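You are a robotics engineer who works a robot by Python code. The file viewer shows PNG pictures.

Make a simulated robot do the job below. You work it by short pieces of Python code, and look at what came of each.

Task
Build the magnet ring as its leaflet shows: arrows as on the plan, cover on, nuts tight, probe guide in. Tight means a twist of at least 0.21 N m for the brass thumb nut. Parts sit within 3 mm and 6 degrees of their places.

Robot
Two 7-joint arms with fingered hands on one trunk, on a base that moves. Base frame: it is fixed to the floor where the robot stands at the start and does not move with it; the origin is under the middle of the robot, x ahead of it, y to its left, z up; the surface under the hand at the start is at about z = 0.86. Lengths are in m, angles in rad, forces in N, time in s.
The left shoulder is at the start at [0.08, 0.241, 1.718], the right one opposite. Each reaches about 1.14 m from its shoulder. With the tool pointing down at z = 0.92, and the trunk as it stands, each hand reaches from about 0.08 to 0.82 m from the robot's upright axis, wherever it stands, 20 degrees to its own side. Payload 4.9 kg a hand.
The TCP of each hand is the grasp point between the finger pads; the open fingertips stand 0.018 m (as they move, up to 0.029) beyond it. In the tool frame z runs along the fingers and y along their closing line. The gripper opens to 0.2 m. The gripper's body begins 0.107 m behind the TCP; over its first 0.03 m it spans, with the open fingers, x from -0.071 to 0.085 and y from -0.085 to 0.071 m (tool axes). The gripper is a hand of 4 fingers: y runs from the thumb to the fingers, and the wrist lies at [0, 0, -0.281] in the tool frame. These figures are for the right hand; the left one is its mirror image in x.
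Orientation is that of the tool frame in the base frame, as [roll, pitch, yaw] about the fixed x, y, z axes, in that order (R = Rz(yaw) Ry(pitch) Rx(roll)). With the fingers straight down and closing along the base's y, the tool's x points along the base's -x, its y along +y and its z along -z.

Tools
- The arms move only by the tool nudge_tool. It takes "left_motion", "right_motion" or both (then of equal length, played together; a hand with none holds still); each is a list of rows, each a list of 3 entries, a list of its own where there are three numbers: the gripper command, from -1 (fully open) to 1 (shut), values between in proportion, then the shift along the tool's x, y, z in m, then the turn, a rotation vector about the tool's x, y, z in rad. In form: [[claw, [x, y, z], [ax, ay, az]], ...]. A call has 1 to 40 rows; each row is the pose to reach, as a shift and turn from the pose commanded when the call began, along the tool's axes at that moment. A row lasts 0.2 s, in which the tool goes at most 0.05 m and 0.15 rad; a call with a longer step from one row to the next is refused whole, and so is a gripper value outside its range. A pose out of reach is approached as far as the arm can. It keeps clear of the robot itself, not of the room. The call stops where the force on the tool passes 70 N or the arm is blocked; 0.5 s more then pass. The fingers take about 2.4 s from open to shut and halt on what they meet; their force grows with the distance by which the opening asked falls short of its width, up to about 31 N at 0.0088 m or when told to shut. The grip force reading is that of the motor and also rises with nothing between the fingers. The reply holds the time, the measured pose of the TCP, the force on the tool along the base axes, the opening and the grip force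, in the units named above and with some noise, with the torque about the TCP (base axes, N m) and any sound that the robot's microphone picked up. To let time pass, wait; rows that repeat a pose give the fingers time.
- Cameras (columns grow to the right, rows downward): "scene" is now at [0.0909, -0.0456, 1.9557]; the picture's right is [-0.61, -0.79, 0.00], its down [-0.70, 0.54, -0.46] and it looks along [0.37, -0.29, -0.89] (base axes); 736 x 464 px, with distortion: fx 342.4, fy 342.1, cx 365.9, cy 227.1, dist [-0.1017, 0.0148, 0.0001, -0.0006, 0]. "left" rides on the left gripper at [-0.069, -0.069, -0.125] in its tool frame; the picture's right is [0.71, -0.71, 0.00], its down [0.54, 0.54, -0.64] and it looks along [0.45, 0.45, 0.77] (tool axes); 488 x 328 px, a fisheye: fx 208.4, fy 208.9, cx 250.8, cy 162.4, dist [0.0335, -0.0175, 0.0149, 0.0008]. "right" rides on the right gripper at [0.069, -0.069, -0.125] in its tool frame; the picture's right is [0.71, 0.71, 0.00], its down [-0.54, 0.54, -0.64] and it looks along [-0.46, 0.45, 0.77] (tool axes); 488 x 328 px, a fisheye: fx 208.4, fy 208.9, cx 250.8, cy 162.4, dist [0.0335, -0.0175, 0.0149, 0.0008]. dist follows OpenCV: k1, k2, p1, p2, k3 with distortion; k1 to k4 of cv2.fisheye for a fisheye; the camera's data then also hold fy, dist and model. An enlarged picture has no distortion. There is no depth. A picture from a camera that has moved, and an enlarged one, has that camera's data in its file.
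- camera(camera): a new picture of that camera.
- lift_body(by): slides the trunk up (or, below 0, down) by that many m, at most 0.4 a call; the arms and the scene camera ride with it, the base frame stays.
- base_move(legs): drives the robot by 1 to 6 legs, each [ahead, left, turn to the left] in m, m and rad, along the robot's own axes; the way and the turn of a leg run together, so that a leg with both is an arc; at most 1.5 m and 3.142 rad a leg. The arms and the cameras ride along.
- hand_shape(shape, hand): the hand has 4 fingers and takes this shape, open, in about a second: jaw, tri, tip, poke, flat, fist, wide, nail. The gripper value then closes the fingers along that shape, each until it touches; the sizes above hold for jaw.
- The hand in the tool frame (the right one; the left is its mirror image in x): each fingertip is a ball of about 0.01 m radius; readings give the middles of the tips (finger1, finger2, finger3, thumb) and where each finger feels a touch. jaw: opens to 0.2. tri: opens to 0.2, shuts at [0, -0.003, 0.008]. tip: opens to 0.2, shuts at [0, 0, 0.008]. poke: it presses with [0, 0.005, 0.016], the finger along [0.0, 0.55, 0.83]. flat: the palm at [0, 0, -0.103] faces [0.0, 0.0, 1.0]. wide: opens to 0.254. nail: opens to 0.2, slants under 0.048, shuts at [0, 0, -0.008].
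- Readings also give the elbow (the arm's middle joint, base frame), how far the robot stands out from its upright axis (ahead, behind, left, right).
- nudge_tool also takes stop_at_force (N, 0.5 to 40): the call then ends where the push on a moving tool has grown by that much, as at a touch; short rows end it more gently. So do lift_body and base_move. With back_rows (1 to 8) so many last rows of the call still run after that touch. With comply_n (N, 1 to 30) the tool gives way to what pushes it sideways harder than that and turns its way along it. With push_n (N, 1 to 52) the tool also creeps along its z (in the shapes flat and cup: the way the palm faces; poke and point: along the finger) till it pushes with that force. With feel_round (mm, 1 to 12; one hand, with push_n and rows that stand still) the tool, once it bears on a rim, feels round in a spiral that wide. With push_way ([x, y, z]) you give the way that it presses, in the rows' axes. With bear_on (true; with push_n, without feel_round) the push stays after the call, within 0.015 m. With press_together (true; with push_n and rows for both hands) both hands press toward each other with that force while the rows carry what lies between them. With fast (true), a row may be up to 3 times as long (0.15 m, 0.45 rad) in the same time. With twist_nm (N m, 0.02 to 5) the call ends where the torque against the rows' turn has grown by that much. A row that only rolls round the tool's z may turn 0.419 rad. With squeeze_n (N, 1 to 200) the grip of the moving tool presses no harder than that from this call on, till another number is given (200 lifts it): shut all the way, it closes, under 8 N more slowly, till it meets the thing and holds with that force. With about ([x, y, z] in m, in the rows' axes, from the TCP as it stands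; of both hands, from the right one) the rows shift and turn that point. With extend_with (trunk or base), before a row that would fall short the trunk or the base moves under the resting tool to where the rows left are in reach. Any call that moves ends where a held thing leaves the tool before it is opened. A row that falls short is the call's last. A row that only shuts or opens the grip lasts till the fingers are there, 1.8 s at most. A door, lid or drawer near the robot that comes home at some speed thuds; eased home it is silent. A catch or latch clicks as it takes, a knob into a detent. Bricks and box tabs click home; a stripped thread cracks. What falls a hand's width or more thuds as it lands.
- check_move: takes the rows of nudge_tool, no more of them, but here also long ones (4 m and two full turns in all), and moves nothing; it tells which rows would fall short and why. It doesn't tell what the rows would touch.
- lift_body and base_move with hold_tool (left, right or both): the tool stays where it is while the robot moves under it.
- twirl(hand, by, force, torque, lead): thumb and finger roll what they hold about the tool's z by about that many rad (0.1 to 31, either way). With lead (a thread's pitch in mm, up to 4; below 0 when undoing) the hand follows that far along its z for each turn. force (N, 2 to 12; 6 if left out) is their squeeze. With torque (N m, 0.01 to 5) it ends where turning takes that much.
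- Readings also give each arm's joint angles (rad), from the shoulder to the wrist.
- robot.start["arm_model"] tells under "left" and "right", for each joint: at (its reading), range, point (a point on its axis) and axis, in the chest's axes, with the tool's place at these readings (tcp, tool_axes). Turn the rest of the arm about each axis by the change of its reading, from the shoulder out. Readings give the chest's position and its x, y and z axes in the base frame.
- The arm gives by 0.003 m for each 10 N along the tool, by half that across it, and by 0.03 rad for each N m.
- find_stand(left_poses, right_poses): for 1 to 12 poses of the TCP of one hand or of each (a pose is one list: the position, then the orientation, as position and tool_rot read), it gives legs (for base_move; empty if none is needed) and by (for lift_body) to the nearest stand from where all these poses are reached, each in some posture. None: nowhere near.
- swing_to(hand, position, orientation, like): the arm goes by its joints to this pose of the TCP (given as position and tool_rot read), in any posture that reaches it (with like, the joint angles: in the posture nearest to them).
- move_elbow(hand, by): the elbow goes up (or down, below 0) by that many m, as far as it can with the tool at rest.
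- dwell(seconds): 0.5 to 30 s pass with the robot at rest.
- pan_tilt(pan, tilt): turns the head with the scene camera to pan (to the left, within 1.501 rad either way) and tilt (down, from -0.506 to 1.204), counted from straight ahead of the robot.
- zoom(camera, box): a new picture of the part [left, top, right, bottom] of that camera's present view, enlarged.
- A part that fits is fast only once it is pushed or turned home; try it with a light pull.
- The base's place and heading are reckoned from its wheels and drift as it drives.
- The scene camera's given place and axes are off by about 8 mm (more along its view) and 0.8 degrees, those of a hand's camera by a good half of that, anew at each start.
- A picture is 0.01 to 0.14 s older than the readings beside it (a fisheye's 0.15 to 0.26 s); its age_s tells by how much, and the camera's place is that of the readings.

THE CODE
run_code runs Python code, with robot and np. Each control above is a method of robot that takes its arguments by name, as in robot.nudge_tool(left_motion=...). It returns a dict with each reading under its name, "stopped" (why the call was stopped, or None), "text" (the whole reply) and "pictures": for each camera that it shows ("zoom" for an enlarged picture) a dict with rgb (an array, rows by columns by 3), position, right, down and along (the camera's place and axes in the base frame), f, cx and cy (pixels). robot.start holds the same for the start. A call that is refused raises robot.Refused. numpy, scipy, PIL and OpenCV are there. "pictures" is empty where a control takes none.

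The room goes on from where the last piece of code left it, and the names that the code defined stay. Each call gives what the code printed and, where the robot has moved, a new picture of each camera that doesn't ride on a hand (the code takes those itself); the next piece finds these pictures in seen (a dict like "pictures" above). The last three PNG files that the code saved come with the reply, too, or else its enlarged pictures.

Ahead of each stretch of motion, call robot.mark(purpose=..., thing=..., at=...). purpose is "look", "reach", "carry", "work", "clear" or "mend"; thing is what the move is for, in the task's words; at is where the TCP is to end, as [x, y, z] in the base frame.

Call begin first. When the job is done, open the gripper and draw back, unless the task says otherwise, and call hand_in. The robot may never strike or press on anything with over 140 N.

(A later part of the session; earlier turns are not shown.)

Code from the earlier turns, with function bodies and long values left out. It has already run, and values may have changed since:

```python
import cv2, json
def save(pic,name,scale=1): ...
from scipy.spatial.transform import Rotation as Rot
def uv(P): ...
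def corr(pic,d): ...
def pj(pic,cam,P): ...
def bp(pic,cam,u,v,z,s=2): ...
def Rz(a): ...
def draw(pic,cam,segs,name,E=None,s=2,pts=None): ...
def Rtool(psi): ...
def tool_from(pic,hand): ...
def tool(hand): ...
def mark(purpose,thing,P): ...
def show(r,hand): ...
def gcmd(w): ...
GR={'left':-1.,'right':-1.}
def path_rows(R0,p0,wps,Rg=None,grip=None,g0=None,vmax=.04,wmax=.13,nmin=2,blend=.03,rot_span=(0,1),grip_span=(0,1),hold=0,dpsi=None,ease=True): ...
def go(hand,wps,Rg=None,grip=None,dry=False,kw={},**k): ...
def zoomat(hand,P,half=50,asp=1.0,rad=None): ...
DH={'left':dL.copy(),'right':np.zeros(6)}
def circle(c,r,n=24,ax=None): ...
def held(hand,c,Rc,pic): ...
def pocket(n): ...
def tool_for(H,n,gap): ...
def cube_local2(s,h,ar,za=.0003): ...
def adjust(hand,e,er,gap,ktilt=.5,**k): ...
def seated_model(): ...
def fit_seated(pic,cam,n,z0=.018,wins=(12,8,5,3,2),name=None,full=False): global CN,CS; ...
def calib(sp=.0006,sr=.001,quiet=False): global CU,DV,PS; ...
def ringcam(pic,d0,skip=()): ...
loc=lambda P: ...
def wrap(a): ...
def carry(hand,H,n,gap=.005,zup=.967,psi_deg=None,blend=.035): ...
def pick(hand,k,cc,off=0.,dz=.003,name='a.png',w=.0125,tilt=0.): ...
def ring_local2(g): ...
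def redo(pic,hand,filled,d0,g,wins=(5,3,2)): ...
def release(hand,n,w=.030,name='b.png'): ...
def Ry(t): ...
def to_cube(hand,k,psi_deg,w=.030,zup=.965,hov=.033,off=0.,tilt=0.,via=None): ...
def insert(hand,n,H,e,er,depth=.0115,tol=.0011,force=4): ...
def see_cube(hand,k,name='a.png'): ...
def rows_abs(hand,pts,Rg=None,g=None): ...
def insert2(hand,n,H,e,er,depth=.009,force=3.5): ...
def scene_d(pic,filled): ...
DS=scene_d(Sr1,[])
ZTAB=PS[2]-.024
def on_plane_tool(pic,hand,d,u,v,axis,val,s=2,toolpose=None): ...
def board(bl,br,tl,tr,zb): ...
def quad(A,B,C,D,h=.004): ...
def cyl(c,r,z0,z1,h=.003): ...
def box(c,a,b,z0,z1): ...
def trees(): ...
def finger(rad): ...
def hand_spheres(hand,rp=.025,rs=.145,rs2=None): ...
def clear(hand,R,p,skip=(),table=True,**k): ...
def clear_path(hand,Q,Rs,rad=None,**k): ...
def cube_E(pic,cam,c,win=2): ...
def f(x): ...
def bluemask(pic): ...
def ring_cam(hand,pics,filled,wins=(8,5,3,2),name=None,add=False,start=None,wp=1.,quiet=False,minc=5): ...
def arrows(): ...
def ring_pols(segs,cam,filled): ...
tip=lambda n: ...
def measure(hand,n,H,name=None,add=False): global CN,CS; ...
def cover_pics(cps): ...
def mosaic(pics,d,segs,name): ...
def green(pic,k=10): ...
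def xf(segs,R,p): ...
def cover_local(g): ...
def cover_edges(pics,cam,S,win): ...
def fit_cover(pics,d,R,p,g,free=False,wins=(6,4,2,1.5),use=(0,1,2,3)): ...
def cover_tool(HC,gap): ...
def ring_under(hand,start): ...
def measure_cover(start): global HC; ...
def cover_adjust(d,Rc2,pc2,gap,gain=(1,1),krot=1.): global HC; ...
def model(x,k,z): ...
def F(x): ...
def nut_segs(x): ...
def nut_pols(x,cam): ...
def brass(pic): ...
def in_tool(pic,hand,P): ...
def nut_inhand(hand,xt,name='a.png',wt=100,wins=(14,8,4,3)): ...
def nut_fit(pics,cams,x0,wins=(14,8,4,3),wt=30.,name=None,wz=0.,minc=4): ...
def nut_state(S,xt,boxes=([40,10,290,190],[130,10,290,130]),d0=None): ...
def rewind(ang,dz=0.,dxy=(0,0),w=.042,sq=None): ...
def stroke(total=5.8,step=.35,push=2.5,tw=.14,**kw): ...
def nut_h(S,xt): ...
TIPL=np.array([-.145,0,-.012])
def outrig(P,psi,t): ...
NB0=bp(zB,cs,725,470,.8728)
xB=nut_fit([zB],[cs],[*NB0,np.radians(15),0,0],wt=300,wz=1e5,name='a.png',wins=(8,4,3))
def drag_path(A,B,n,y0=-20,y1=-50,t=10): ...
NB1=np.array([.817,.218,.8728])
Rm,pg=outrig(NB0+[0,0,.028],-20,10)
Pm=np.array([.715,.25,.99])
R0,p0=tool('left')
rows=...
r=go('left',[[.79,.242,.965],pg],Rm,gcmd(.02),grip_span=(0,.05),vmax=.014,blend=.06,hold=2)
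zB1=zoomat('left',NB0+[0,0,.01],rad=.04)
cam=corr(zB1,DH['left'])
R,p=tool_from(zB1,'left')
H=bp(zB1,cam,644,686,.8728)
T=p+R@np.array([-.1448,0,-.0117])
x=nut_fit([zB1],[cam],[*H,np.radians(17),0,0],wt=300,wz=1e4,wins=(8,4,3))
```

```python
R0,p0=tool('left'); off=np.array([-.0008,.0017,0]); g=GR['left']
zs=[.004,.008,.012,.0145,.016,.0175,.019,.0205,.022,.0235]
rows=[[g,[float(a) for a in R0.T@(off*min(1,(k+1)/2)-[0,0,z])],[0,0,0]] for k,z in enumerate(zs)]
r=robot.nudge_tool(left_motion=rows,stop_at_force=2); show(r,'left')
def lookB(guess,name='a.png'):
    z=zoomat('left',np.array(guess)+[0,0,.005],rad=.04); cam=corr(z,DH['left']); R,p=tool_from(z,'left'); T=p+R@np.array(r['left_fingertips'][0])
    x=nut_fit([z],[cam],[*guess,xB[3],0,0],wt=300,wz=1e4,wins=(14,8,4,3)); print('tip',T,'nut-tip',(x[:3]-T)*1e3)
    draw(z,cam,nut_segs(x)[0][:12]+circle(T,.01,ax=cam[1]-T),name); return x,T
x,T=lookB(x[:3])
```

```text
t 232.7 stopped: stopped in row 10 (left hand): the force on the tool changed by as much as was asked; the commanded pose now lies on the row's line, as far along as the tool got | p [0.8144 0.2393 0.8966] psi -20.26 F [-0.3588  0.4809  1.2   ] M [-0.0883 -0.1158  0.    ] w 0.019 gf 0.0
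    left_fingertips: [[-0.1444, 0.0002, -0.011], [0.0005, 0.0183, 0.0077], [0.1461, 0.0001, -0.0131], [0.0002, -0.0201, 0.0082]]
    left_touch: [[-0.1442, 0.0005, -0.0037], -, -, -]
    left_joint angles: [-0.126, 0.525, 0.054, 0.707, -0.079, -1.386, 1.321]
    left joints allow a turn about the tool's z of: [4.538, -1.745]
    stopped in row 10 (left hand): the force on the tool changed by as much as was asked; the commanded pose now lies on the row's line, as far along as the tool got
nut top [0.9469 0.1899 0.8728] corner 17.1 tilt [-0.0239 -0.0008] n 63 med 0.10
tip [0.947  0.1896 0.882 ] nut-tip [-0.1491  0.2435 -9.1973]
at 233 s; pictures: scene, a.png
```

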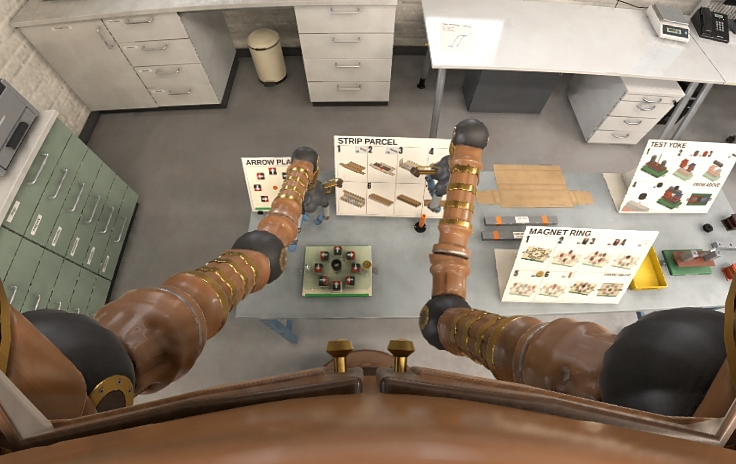

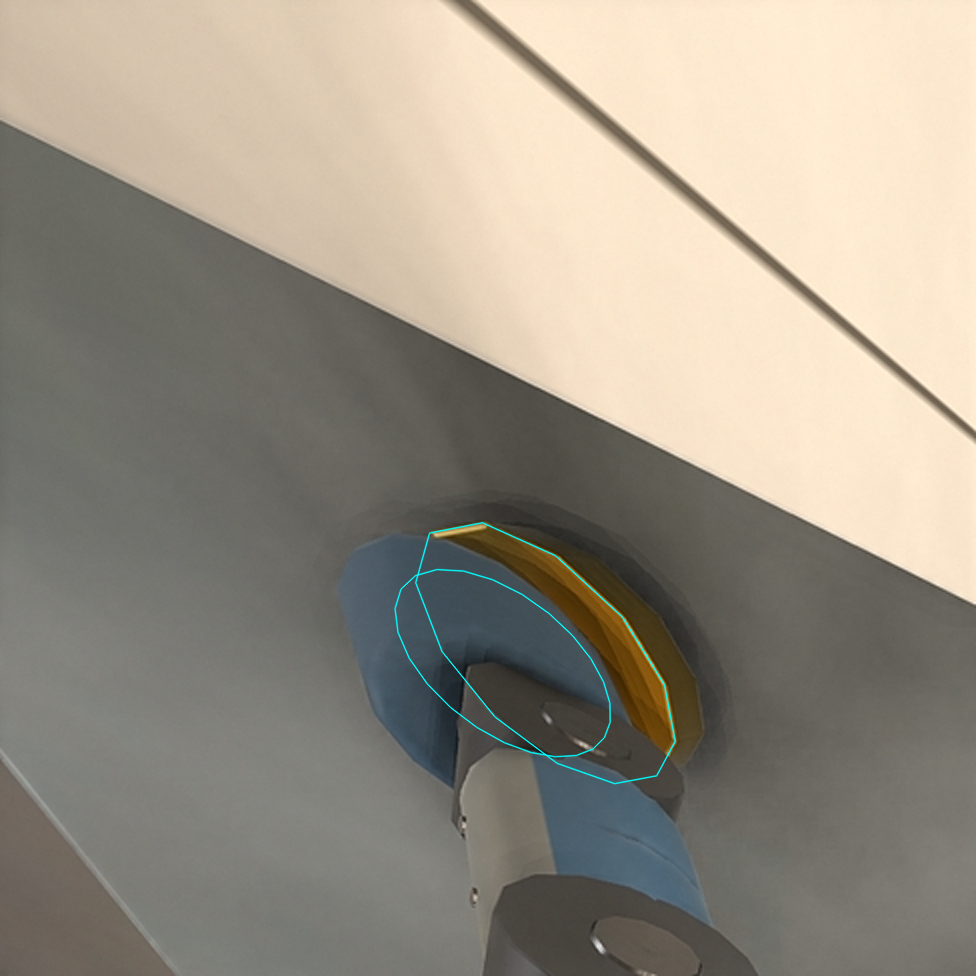

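```python
mark('carry','second brass thumb nut',[.716,.329,.896])
def drag(A,B,y1,n,push=2):
    R0,p0=tool('left'); T0=p0+R0@TIPL; rows=[];Q=[];Rs=[]
    for s_ in np.linspace(0,1,n+1)[1:]:
        a=.25; v=1/(1-a); k=v*s_*s_/(2*a) if s_<a else (1-v*(1-s_)**2/(2*a) if s_>1-a else v*(s_-a/2))
        R=Rz(np.radians(y1)*k)@R0; d=np.r_[(B-A)[:2]*k,0]; p=T0+d-R@TIPL; Q.append(p);Rs.append(R)
        rows.append([GR['left'],[float(a) for a in R0.T@(p-p0)],[float(a) for a in Rot.from_matrix(R0.T@R).as_rotvec()]])
    clear_path('left',Q,Rs,rp=.02,rs=.145)
    r=robot.nudge_tool(left_motion=rows+[rows[-1]],push_n=push,push_way=[float(a) for a in R0.T@np.array([0,0,-1.])]); show(r,'left'); return r
A=x[:3].copy(); Bm=A+(NB1-A)*.22
r=drag(A,Bm,-6,6)
x,T=lookB(Bm)
```

```text
left {'strip': (35, 'cam', 0), 'plan': (31, 'f2', 0), 'ring': (55, 'th', 5), 'cover': (32, 's+', 0), 'table': (12, 's-', 0)}
t 234.6 stopped: None | p [0.7903 0.2596 0.8947] psi -25.87 F [ 0.4402  0.0789 -0.1   ] M [-0.002 -0.014  0.03 ] w 0.019 gf 0.1
    left_fingertips: [[-0.1431, -0.0003, -0.0117], [0.0005, 0.0183, 0.0077], [0.1461, 0.0001, -0.0131], [0.0002, -0.0201, 0.0082]]
    left_joint angles: [-0.101, 0.438, 0.037, 0.843, -0.087, -1.435, 1.211]
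    left joints allow a turn about the tool's z of: [4.363, -1.92]
nut top [0.8925 0.1883 0.8728] corner 26.1 tilt [0.0009 0.0006] n 5 med 0.10
tip [0.9184 0.1964 0.8809] nut-tip [-25.9268  -8.0636  -8.1436]
at 235 s; pictures: scene, a.png
```

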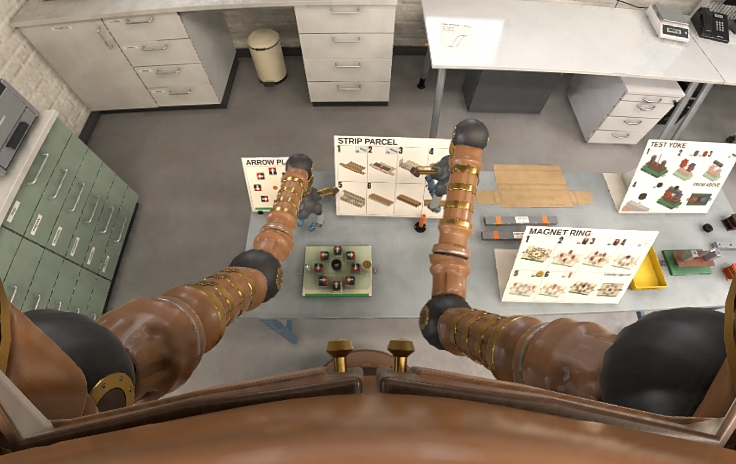

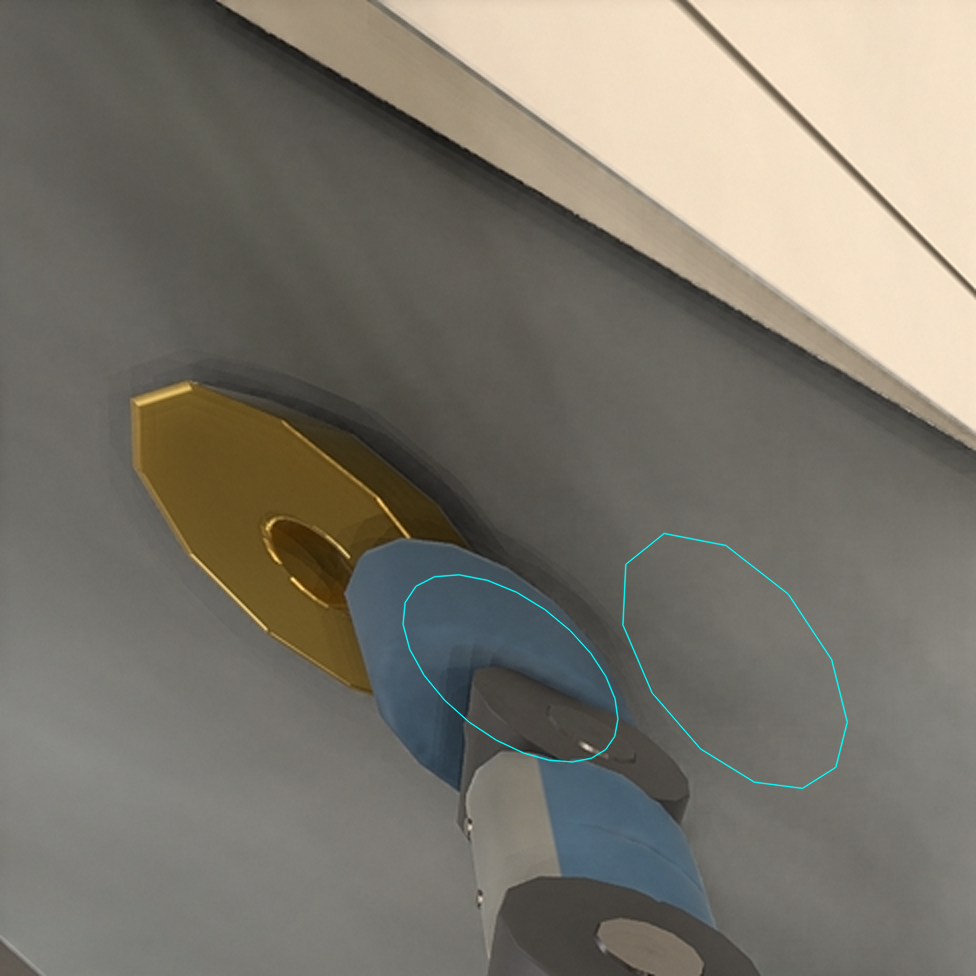

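```python
z=zoomat('left',[.93,.195,.875],rad=.04); cam=corr(z,DH['left']); save(z,'a.png',2)
zs=robot.zoom(camera='scene',box=[308,176,348,202])['pictures']['zoom']; save(zs,'b.png',2)
zr=zoomat('right',[.93,.195,.875],rad=.04) if False else None
print(z['age_s'] if 'age_s' in z else z.keys())
```

```text
0.208
at 235 s; pictures: a.png, b.png
```

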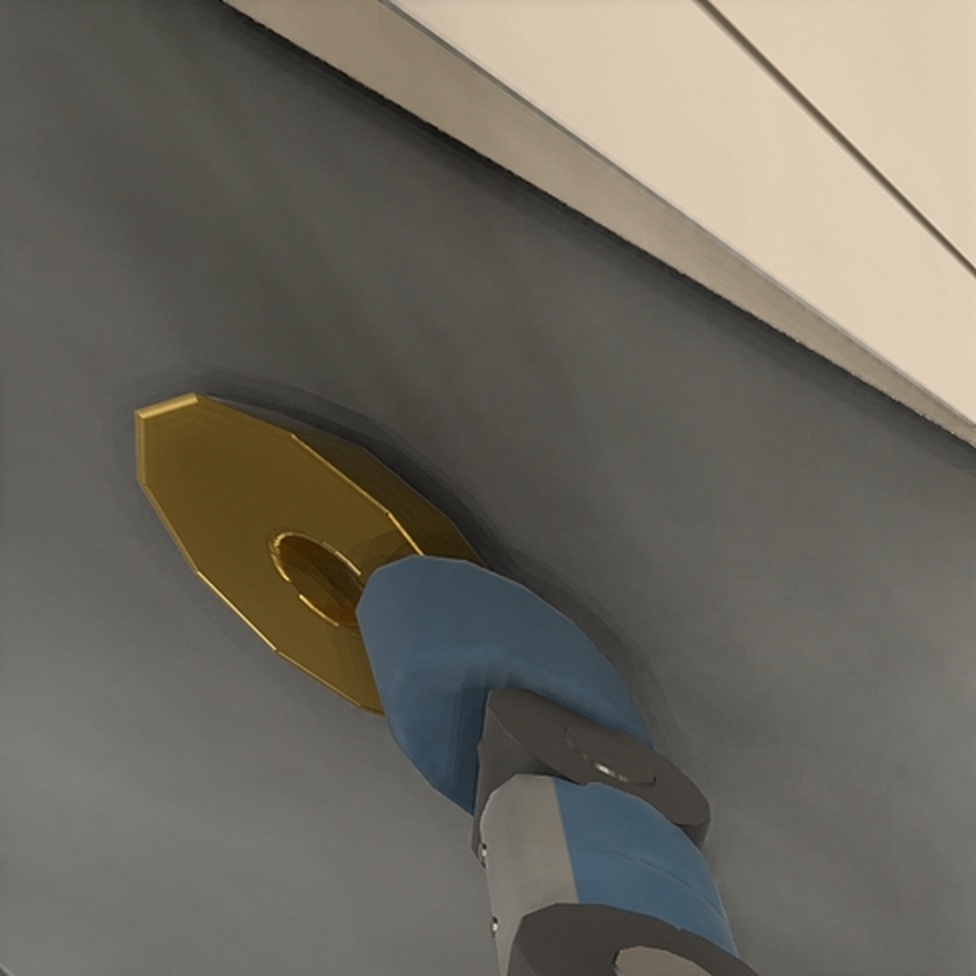

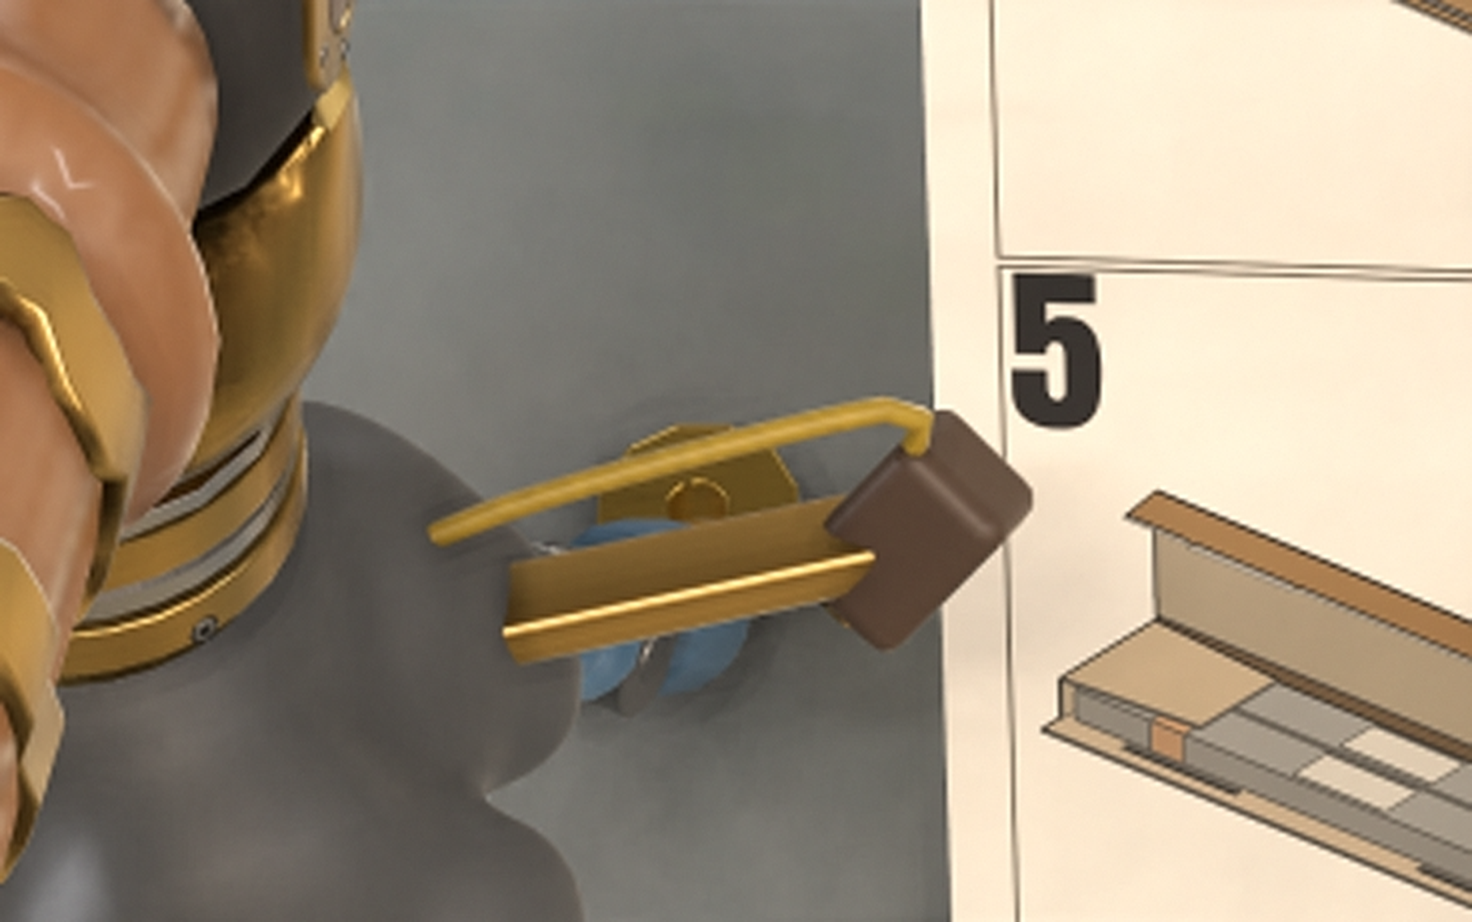

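```python
H=bp(z,cam,320,583,.8728); x=nut_fit([z],[cam],[*H,np.radians(17),0,0],wt=100,wins=(14,8,4,3),wz=1e3)
best=None
for c0 in np.radians([2,10,17,24]):
    x_=nut_fit([z],[cam],[*H,c0,0,0],wt=100,wins=(14,8,4,3),wz=1e3)
Hs=bp(zs,corr(zs,DS),697,506,.8728); print(H,Hs)
def outrig2(P,psi,t,ro=0):
    R=Rz(np.radians(psi))@Rot.from_rotvec([np.radians(ro),0,0]).as_matrix()@Ry(np.radians(t))@Rtool(0.); return R,np.array(P)-R@TIPL
dirn=(NB1-H); dirn[2]=0; dirn/=np.linalg.norm(dirn)
Pf=np.r_[(H-dirn*.030)[:2],ZTAB+.013]; print(Pf)
res=[]
for psi in range(-30,-4,3):
    for t in (9,10,11,13):
        for ro in (-10,-5,0,5,10):
            R,p=outrig2(Pf,psi,t,ro); c=clear('left',R,p,rp=.02,rs=.145)
            low=min((p+R@np.array([0,s_*.02,.008]))[2] for s_ in(-1,1))-.011-ZTAB
            res.append((min(min(v[0] for k,v in c.items() if k!='table'),low+.01),psi,t,ro,round(low*1e3),{k:(round(v[0]*1e3),v[1]) for k,v in c.items() if v[0]<.04}))
res.sort(key=lambda a:-a[0])
for a in res[:8]: print(a)
print([a for a in res if a[3]==0][:3])
```

```text
nut top [0.9431 0.1936 0.8728] corner 14.0 tilt [-0.1195  0.1642] n 71 med 0.11
nut top [0.9432 0.1936 0.8728] corner 14.0 tilt [-0.1159  0.1793] n 71 med 0.11
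nut top [0.9432 0.1936 0.8728] corner 14.0 tilt [-0.1202  0.1616] n 71 med 0.11
nut top [0.9431 0.1936 0.8728] corner 14.0 tilt [-0.1195  0.1642] n 71 med 0.11
nut top [0.9432 0.1936 0.8728] corner 14.0 tilt [-0.1168  0.1692] n 71 med 0.11
[0.944  0.1937 0.8728] [0.9421 0.1933 0.8728]
[0.9735 0.1881 0.8718]
(np.float64(0.006010623153970572), -21, 9, 0, 5, {'strip': (6, 'cam'), 'plan': (7, 'f2'), 'cover': (26, 's+'), 'table': (1, 's-')})
(np.float64(0.005882225666138156), -24, 10, 10, 4, {'strip': (6, 'cam'), 'plan': (6, 'f2'), 'cover': (33, 's+'), 'table': (1, 's-')})
(np.float64(0.005516509883161682), -24, 11, 5, 8, {'strip': (6, 'cam'), 'plan': (6, 'f2'), 'cover': (39, 's+'), 'table': (1, 's-')})
(np.float64(0.005449621996247444), -21, 9, 5, 3, {'strip': (5, 'cam'), 'plan': (8, 'f2'), 'cover': (23, 's+'), 'table': (1, 's-')})
(np.float64(0.005210741769383135), -27, 13, 10, 11, {'strip': (5, 'cam'), 'plan': (6, 'f2'), 'table': (1, 's-')})
(np.float64(0.004885837158284813), -24, 11, 0, 10, {'strip': (5, 'cam'), 'plan': (5, 'f2'), 'table': (1, 's-')})
(np.float64(0.004812507389111365), -27, 13, 5, 13, {'strip': (5, 'cam'), 'plan': (5, 'f2'), 'table': (1, 's-')})
(np.float64(0.004756505790098699), -24, 10, 5, 6, {'strip': (7, 'cam'), 'plan': (5, 'f2'), 'cover': (37, 's+'), 'table': (1, 's-')})
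[(np.float64(0.006010623153970572), -21, 9, 0, 5, {'strip': (6, 'cam'), 'plan': (7, 'f2'), 'cover': (26, 's+'), 'table': (1, 's-')}), (np.float64(0.004885837158284813), -24, 11, 0, 10, {'strip': (5, 'cam'), 'plan': (5, 'f2'), 'table': (1, 's-')}), (np.float64(0.0045759957820012236), -21, 10, 0, 7, {'strip': (5, 'cam'), 'plan': (8, 'f2'), 'cover': (28, 's+'), 'table': (1, 's-')})]
at 235 s; pictures: none, as the robot has not moved
```

```python
NBc=x[:3].copy(); NB1=np.array([.817,.216,.8728])
dirn=(NB1-NBc); dirn/=np.linalg.norm(dirn)
def tip_rows(tips,psis,t=9.5,step=.005):
    "rows that carry the side finger's tip along a rounded polyline"
    R0,p0=tool('left'); T0=p0+R0@TIPL; Rg=outrig(T0,psis,t)[0]
    _,Q,Rs=path_rows(R0,T0,tips,Rg,GR['left'],GR['left'],vmax=step,blend=.008)
    P=[q-R@TIPL for q,R in zip(Q,Rs)]; clear_path('left',P,Rs,rp=.02,rs=.145)
    return [[GR['left'],[float(a) for a in R0.T@(p-p0)],[float(a) for a in Rot.from_matrix(R0.T@R).as_rotvec()]] for p,R in zip(P[1:],Rs[1:])]
R0,p0=tool('left'); T0=p0+R0@TIPL; print(T0)
Pf=np.r_[(NBc-dirn*.027)[:2],.8768]
rows=tip_rows([[T0[0]+.002,T0[1],.891],[Pf[0],Pf[1],.891],Pf],-21.5,step=.006); print(len(rows))
mark('mend','second brass thumb nut',outrig(Pf,-21.5,9.5)[1])
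r=robot.nudge_tool(left_motion=rows+[rows[-1]],stop_at_force=4); show(r,'left')
def lookB(guess,name='a.png',c0=None):
    z=zoomat('left',np.array(guess)+[0,0,.005],rad=.04); cam=corr(z,DH['left']); R,p=tool_from(z,'left'); T=p+R@np.array([-.1445,0,-.0115])
    b=brass(z); a=np.asarray(z['rgb']).astype(float); m=(b>18)&(a[...,2]<.55*a[...,0]); n_,lab,st,ce=cv2.connectedComponentsWithStats(m.astype(np.uint8))
    ps=dict(z,rgb=np.clip(np.dstack([b*1.5+60]*2+[a.mean(2)]),0,255).astype(np.uint8)); best=None
    # coarse search on the outline
    from scipy.ndimage import distance_transform_edt as edt
    blue=cv2.dilate((cv2.GaussianBlur(b,(0,0),1.5)<-8).astype(np.uint8),np.ones((5,5)))>0
    for du in np.arange(-.014,.0141,.001):
        for dv in np.arange(-.014,.0141,.001):
            c=np.array(guess)+[du,dv,0]; th=np.arange(12)*np.pi/6; V=np.array([c+[.0148*np.cos(t),.0148*np.sin(t),h] for t in th for h in(0,-.01)])
            im=np.zeros(m.shape,np.uint8); cv2.fillConvexPoly(im,cv2.convexHull(pj(z,cam,V).astype(np.int32)),1)
            sc=((im>0)&m).sum()*2-((im>0)&~m&~blue).sum()*.5
            if best is None or sc>best[0]: best=(sc,c)
    outs=[]
    for c_ in np.radians([0,10,20]):
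        import io,contextlib
        buf=io.StringIO()
        with contextlib.redirect_stdout(buf): x=nut_fit([z],[cam],[*best[1],c_,0,0],wt=300,wz=1e4,wins=(10,6,4,3))
        s_=buf.getvalue(); outs.append((float(s_.split('med')[1])/max(int(s_.split(' n ')[1].split()[0]),1),x,s_))
    _,x,s_=min(outs,key=lambda a:a[0]); print(s_.strip())
    d=x[:3]-T; print('tip',T,'nut-tip',d*1e3,'dir %.1f'%np.degrees(np.arctan2(d[1],d[0])))
    draw(z,cam,nut_segs(x)[0][:12]+circle(T,.01,ax=cam[1]-T),name); return x,T
x,T=lookB(NBc)
save(robot.zoom(camera='scene',box=[272,150,372,230])['pictures']['zoom'],'b.png',2)
```

```text
[0.9203 0.1958 0.8809]
left {'strip': (11, 'cam', 16), 'plan': (12, 'f2', 16), 'ring': (55, 's+', 16), 'cover': (32, 's+', 16), 'table': (6, 's-', 16)}
16
t 239.1 stopped: None | p [0.8344 0.2423 0.8893] psi -21.41 F [-0.7201 -0.0382 -0.8   ] M [-0.0261 -0.0319  0.03  ] w 0.019 gf 0.0
    left_fingertips: [[-0.1465, 0.0, -0.0127], [0.0005, 0.0183, 0.0077], [0.1461, 0.0001, -0.0131], [0.0002, -0.0201, 0.0082]]
    left_joint angles: [-0.108, 0.654, 0.054, 0.459, -0.084, -1.272, 1.299]
    left joints allow a turn about the tool's z of: [4.363, -1.745]
nut top [0.9414 0.1931 0.8729] corner 13.9 tilt [-0.0034 -0.0097] n 115 med 0.16
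tip [0.9685 0.1886 0.8755] nut-tip [-27.1061   4.5392  -2.6425] dir 170.5
at 239 s; pictures: scene, a.png, b.png
```

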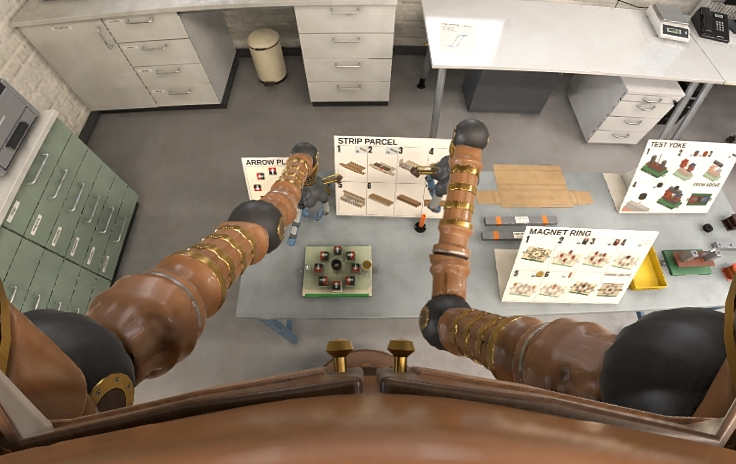

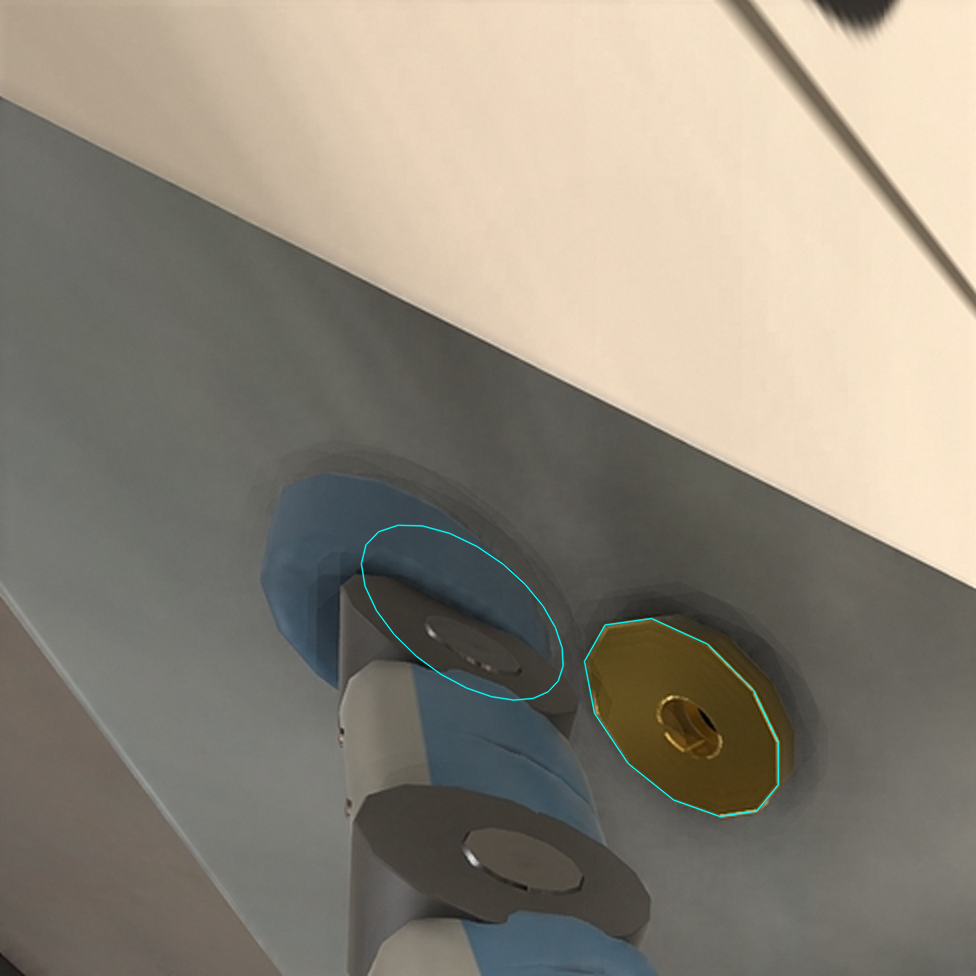

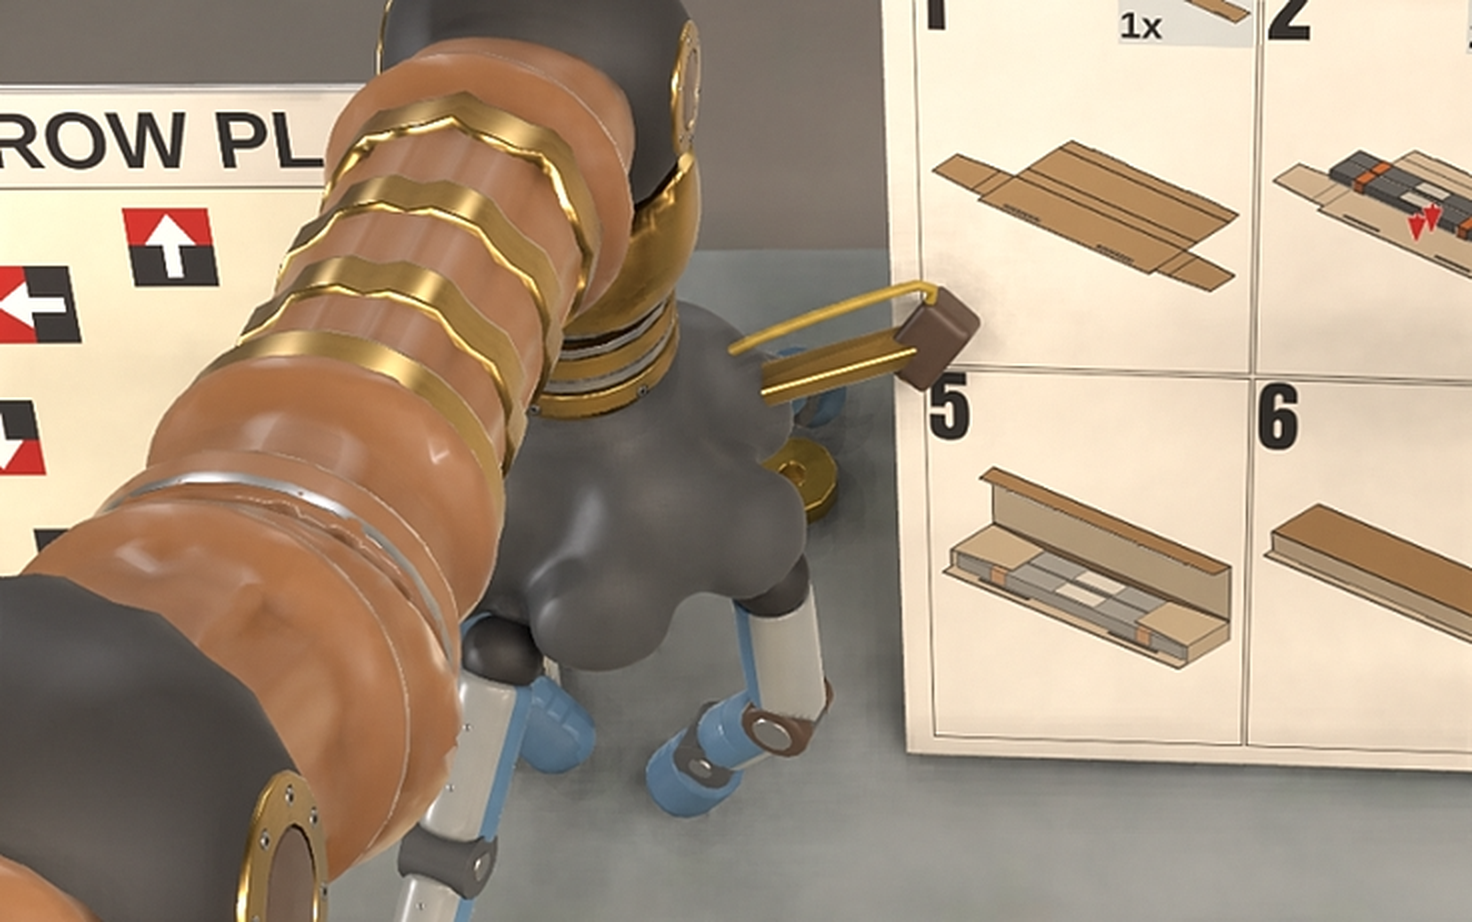

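```python
def push_seg(deltas,dpsi,step=.006,dz=0.):
    R0,p0=tool('left'); T0=p0+R0@TIPL; Rg=Rz(np.radians(dpsi))@R0
    _,Q,Rs=path_rows(R0,T0,[T0+np.r_[d,dz] for d in deltas],Rg,GR['left'],GR['left'],vmax=step,blend=.004)
    P=[q-R@TIPL for q,R in zip(Q,Rs)]; clear_path('left',P,Rs,rp=.02,rs=.145)
    rows=[[GR['left'],[float(a) for a in R0.T@(p-p0)],[float(a) for a in Rot.from_matrix(R0.T@R).as_rotvec()]] for p,R in zip(P[1:],Rs[1:])]
    r=robot.nudge_tool(left_motion=rows+[rows[-1]],stop_at_force=5); show(r,'left'); return r
uv=lambda a:np.array([np.cos(np.radians(a)),np.sin(np.radians(a))])
mark('carry','second brass thumb nut',[.73,.31,.89])
r=push_seg([uv(170.5)*.040],-4)
x,T=lookB(np.r_[x[:2]+uv(170.5)*.036,.8728])
```

```text
left {'strip': (11, 'cam', 0), 'plan': (12, 'f2', 0), 'ring': (54, 's+', 0), 'cover': (32, 's+', 0), 'table': (5, 's-', 0)}
t 242.4 stopped: None | p [0.7984 0.2578 0.8892] psi -25.47 F [-0.7379  0.8218  1.5   ] M [-0.0801 -0.0598  0.03  ] w 0.019 gf 0.0
    left_fingertips: [[-0.1465, 0.0, -0.0127], [0.0005, 0.0183, 0.0077], [0.1461, 0.0001, -0.0131], [0.0002, -0.0201, 0.0082]]
    left_touch: [[-0.1394, -0.0028, -0.0082], -, -, -]
    left_joint angles: [-0.099, 0.468, 0.045, 0.784, -0.082, -1.398, 1.211]
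    left joints allow a turn about the tool's z of: [4.363, -1.92]
nut top [0.9075 0.1992 0.8728] corner 3.1 tilt [-0.046  -0.0176] n 95 med 0.18
tip [0.9275 0.1957 0.8768] nut-tip [-19.9768   3.5117  -4.0721] dir 170.0
at 242 s; pictures: scene, a.png
```

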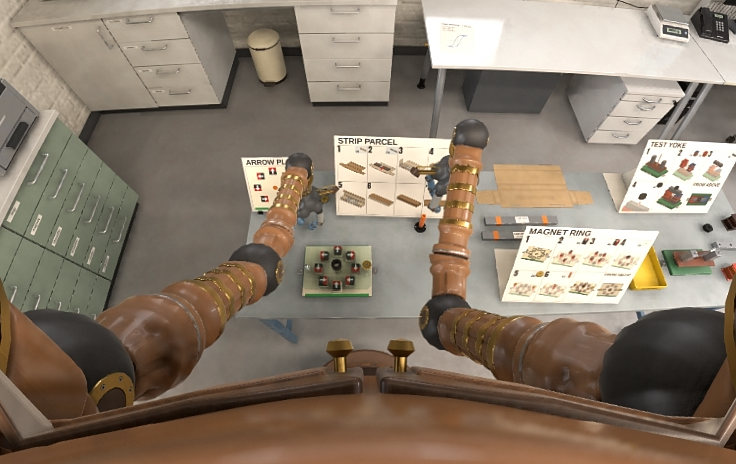

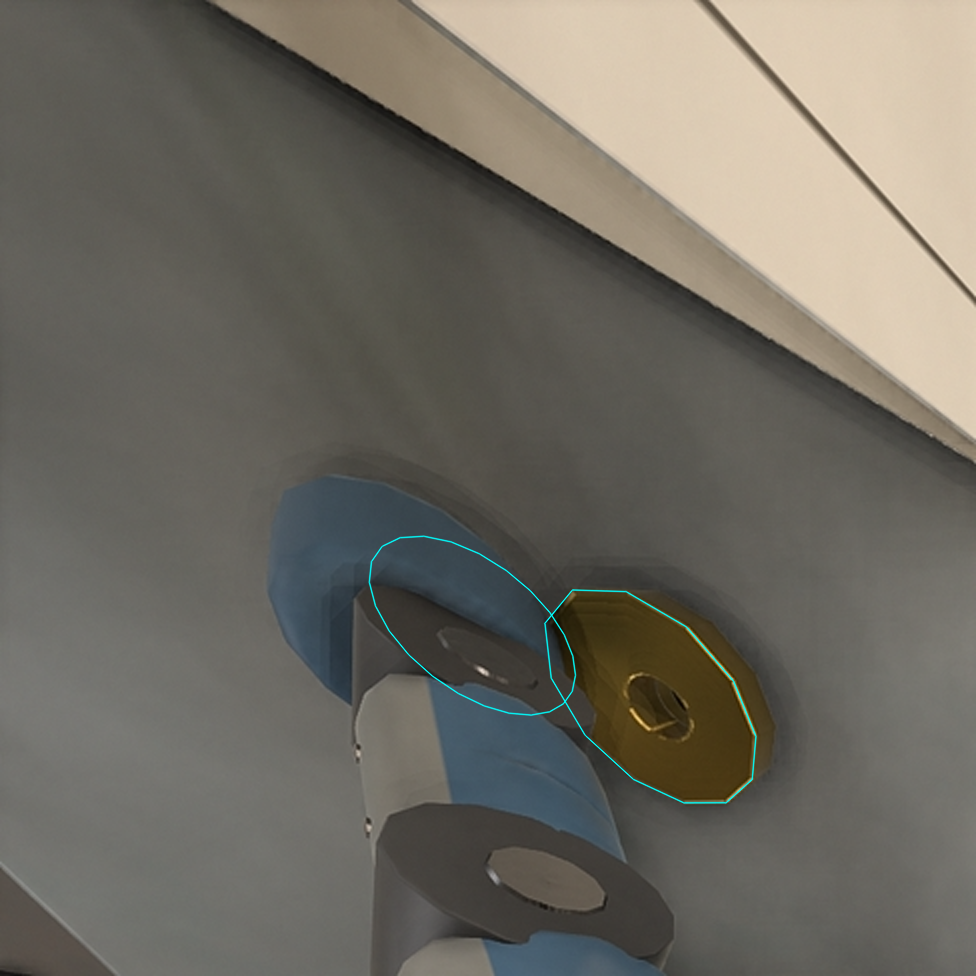

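```python
r=push_seg([uv(170.)*.045],-7)
x,T=lookB(np.r_[x[:2]+uv(170.)*.045,.8728])
```

```text
left {'strip': (43, 's-', 10), 'plan': (32, 'f2', 0), 'ring': (25, 'th', 11), 'cover': (27, 'th', 11), 'table': (6, 's-', 0)}
t 245.4 stopped: None | p [0.7623 0.2814 0.8887] psi -32.46 F [0.7608 0.3181 0.3   ] M [-0.042   0.0061 -0.03  ] w 0.019 gf 0.2
    left_fingertips: [[-0.1465, 0.0, -0.0127], [0.0005, 0.0183, 0.0077], [0.1461, 0.0001, -0.0131], [0.0002, -0.0201, 0.0082]]
    left_joint angles: [-0.068, 0.342, 0.028, 0.977, -0.087, -1.459, 1.065]
    left joints allow a turn about the tool's z of: [4.189, -2.094]
nut top [0.8623 0.2073 0.8728] corner 28.9 tilt [ 0.0088 -0.003 ] n 99 med 0.17
tip [0.8826 0.2033 0.8759] nut-tip [-20.3242   4.0509  -3.0712] dir 168.7
at 246 s; pictures: scene, a.png
```

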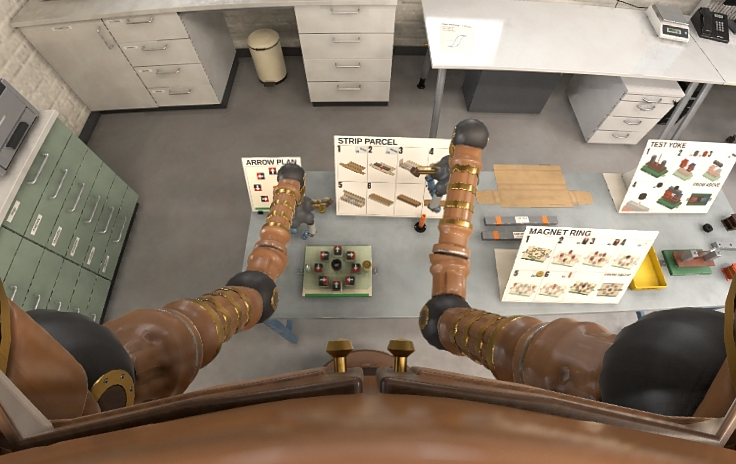

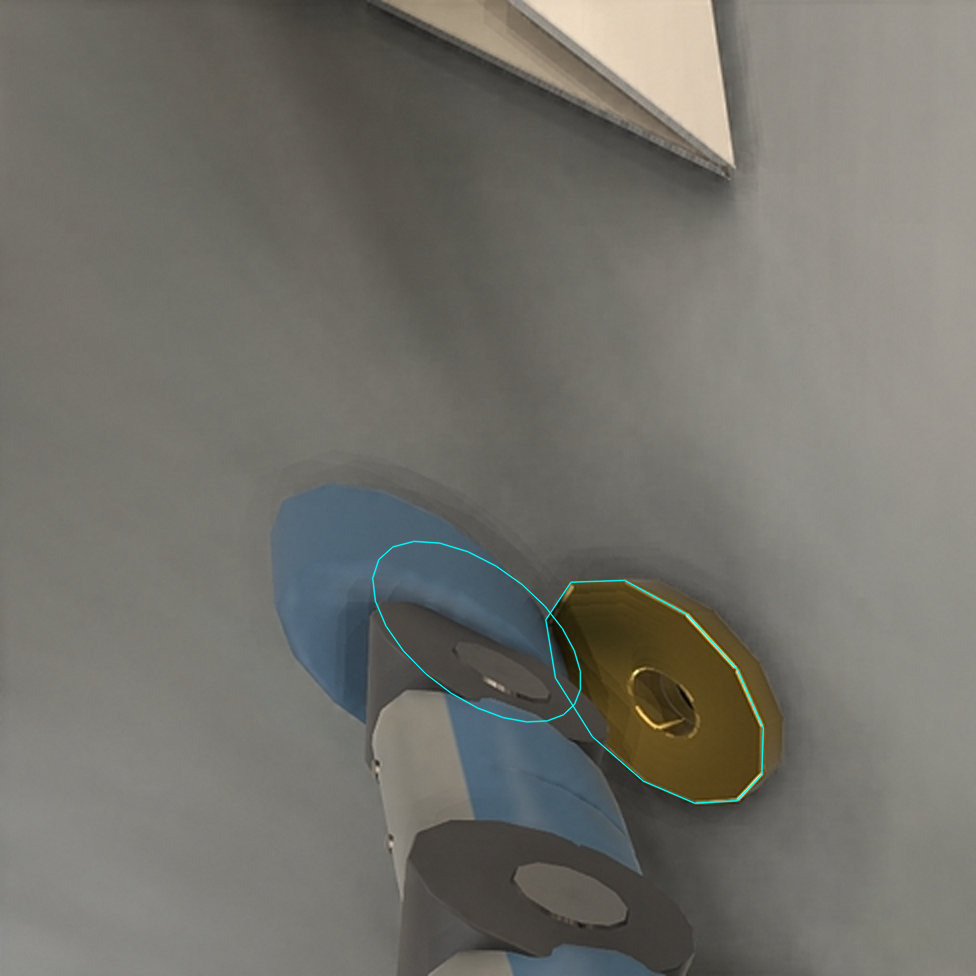

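```python
r=push_seg([uv(169.)*.046],-8)
x,T=lookB(np.r_[x[:2]+uv(169.)*.046,.8728])
```

```text
left {'strip': (43, 's-', 0), 'plan': (40, 's-', 0), 'ring': (17, 'th', 6), 'cover': (3, 'th', 8), 'table': (6, 's-', 0)}
t 248.2 stopped: None | p [0.7297 0.3063 0.8892] psi -40.54 F [0.0611 0.4198 0.5   ] M [-0.0321 -0.0239 -0.01  ] w 0.019 gf 0.1
    left_fingertips: [[-0.1458, 0.0, -0.0139], [0.0005, 0.0183, 0.0077], [0.1461, 0.0001, -0.0131], [0.0002, -0.0201, 0.0082]]
    left_joint angles: [-0.028, 0.243, 0.017, 1.119, -0.101, -1.492, 0.895]
    left joints allow a turn about the tool's z of: [4.014, -2.094]
nut top [0.818  0.219  0.8728] corner 26.3 tilt [0.0023 0.0039] n 95 med 0.17
tip [0.8381 0.214  0.8761] nut-tip [-20.1258   4.9612  -3.2537] dir 166.2
at 248 s; pictures: scene, a.png
```

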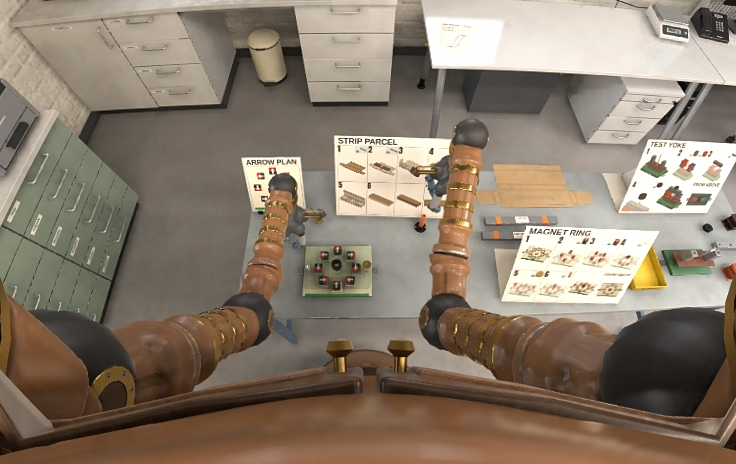

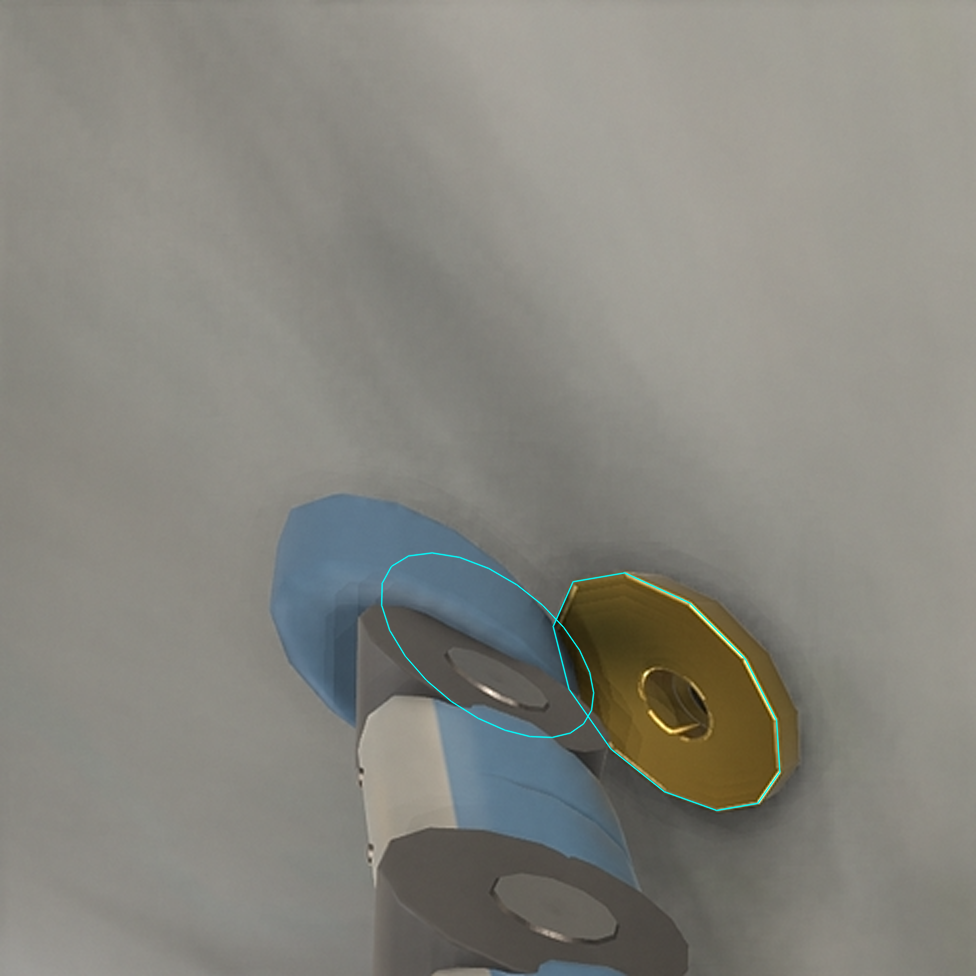

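```python
NB=x[:3].copy()
R0,p0=tool('left'); Rg=Rtool(np.radians(-78.7)); Pm=np.array([.778,.228,.985])
w1=[p0+[.006,.0,.055],Pm]
rows,Q,Rs=path_rows(R0,p0,w1,Rg,GR['left'],GR['left'],vmax=.022,rot_span=(.25,1),blend=.03); print(len(rows)); clear_path('left',Q,Rs,rp=.02,rs=.145)
print({k:(round(v[0]*1e3),v[1]) for k,v in clear('left',Rg,Pm,rp=.11,rs=.11).items() if v[0]<.08})
w2=[[.792,.224,.965],[NB[0],NB[1],.925],[NB[0],NB[1],.887]]
rows,Q,Rs=path_rows(Rg,Pm,w2,Rg,gcmd(.044),-1,vmax=.014,nmin=14,grip_span=(0,.05))
for i,(p,R) in enumerate(zip(Q,Rs)):
    rad=max(.032,.11-max(0,i-1.5)*.2*.1/2.4)
    c=clear('left',R,p,rp=rad,rs=rad); print(i,round(rad,3),p,{k:(round(v[0]*1e3),v[1]) for k,v in c.items() if v[0]<.04})
```

```text
10
left {'strip': (44, 's-', 5), 'plan': (45, 's-', 0), 'ring': (26, 'th', 0), 'cover': (7, 'th', 0), 'table': (6, 's-', 0)}
{'plan': (25, 'f2'), 'ring': (66, 'th'), 'cover': (60, 'th')}
0 0.11 [0.778 0.228 0.985] {'plan': (25, 'f2')}
1 0.11 [0.7787 0.2278 0.9839] {'plan': (24, 'f2')}
2 0.106 [0.781  0.2272 0.9807] {'plan': (24, 'f2')}
3 0.098 [0.7847 0.2262 0.9753] {'plan': (27, 'f2')}
4 0.089 [0.7899 0.2248 0.9677] {'plan': (27, 'f2')}
5 0.081 [0.796  0.2234 0.9586] {'plan': (27, 'f2'), 'cover': (35, 'th')}
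6 0.072 [0.8021 0.2221 0.9494] {'plan': (27, 'f2'), 'cover': (33, 'th')}
7 0.064 [0.808  0.2209 0.9399] {'plan': (27, 'f2'), 'cover': (38, 'th')}
8 0.056 [0.8125 0.22   0.9298] {'strip': (37, 's-'), 'plan': (28, 'f2')}
9 0.047 [0.8156 0.2194 0.9191] {'strip': (34, 's-'), 'plan': (28, 'f2')}
10 0.039 [0.8173 0.2191 0.9082] {'strip': (33, 's-'), 'plan': (26, 'f2'), 'table': (29, 'f2')}
11 0.032 [0.8179 0.219  0.8989] {'strip': (35, 's-'), 'plan': (25, 'f2'), 'table': (20, 'f2')}
12 0.032 [0.818  0.219  0.8923] {'strip': (32, 's-'), 'plan': (23, 'f2'), 'table': (14, 'f2')}
13 0.032 [0.818  0.219  0.8883] {'strip': (30, 's-'), 'plan': (22, 'f2'), 'table': (10, 'f2')}
14 0.032 [0.818 0.219 0.887] {'strip': (30, 's-'), 'plan': (22, 'f2'), 'table': (8, 'f2')}
at 248 s; pictures: none, as the robot has not moved
```

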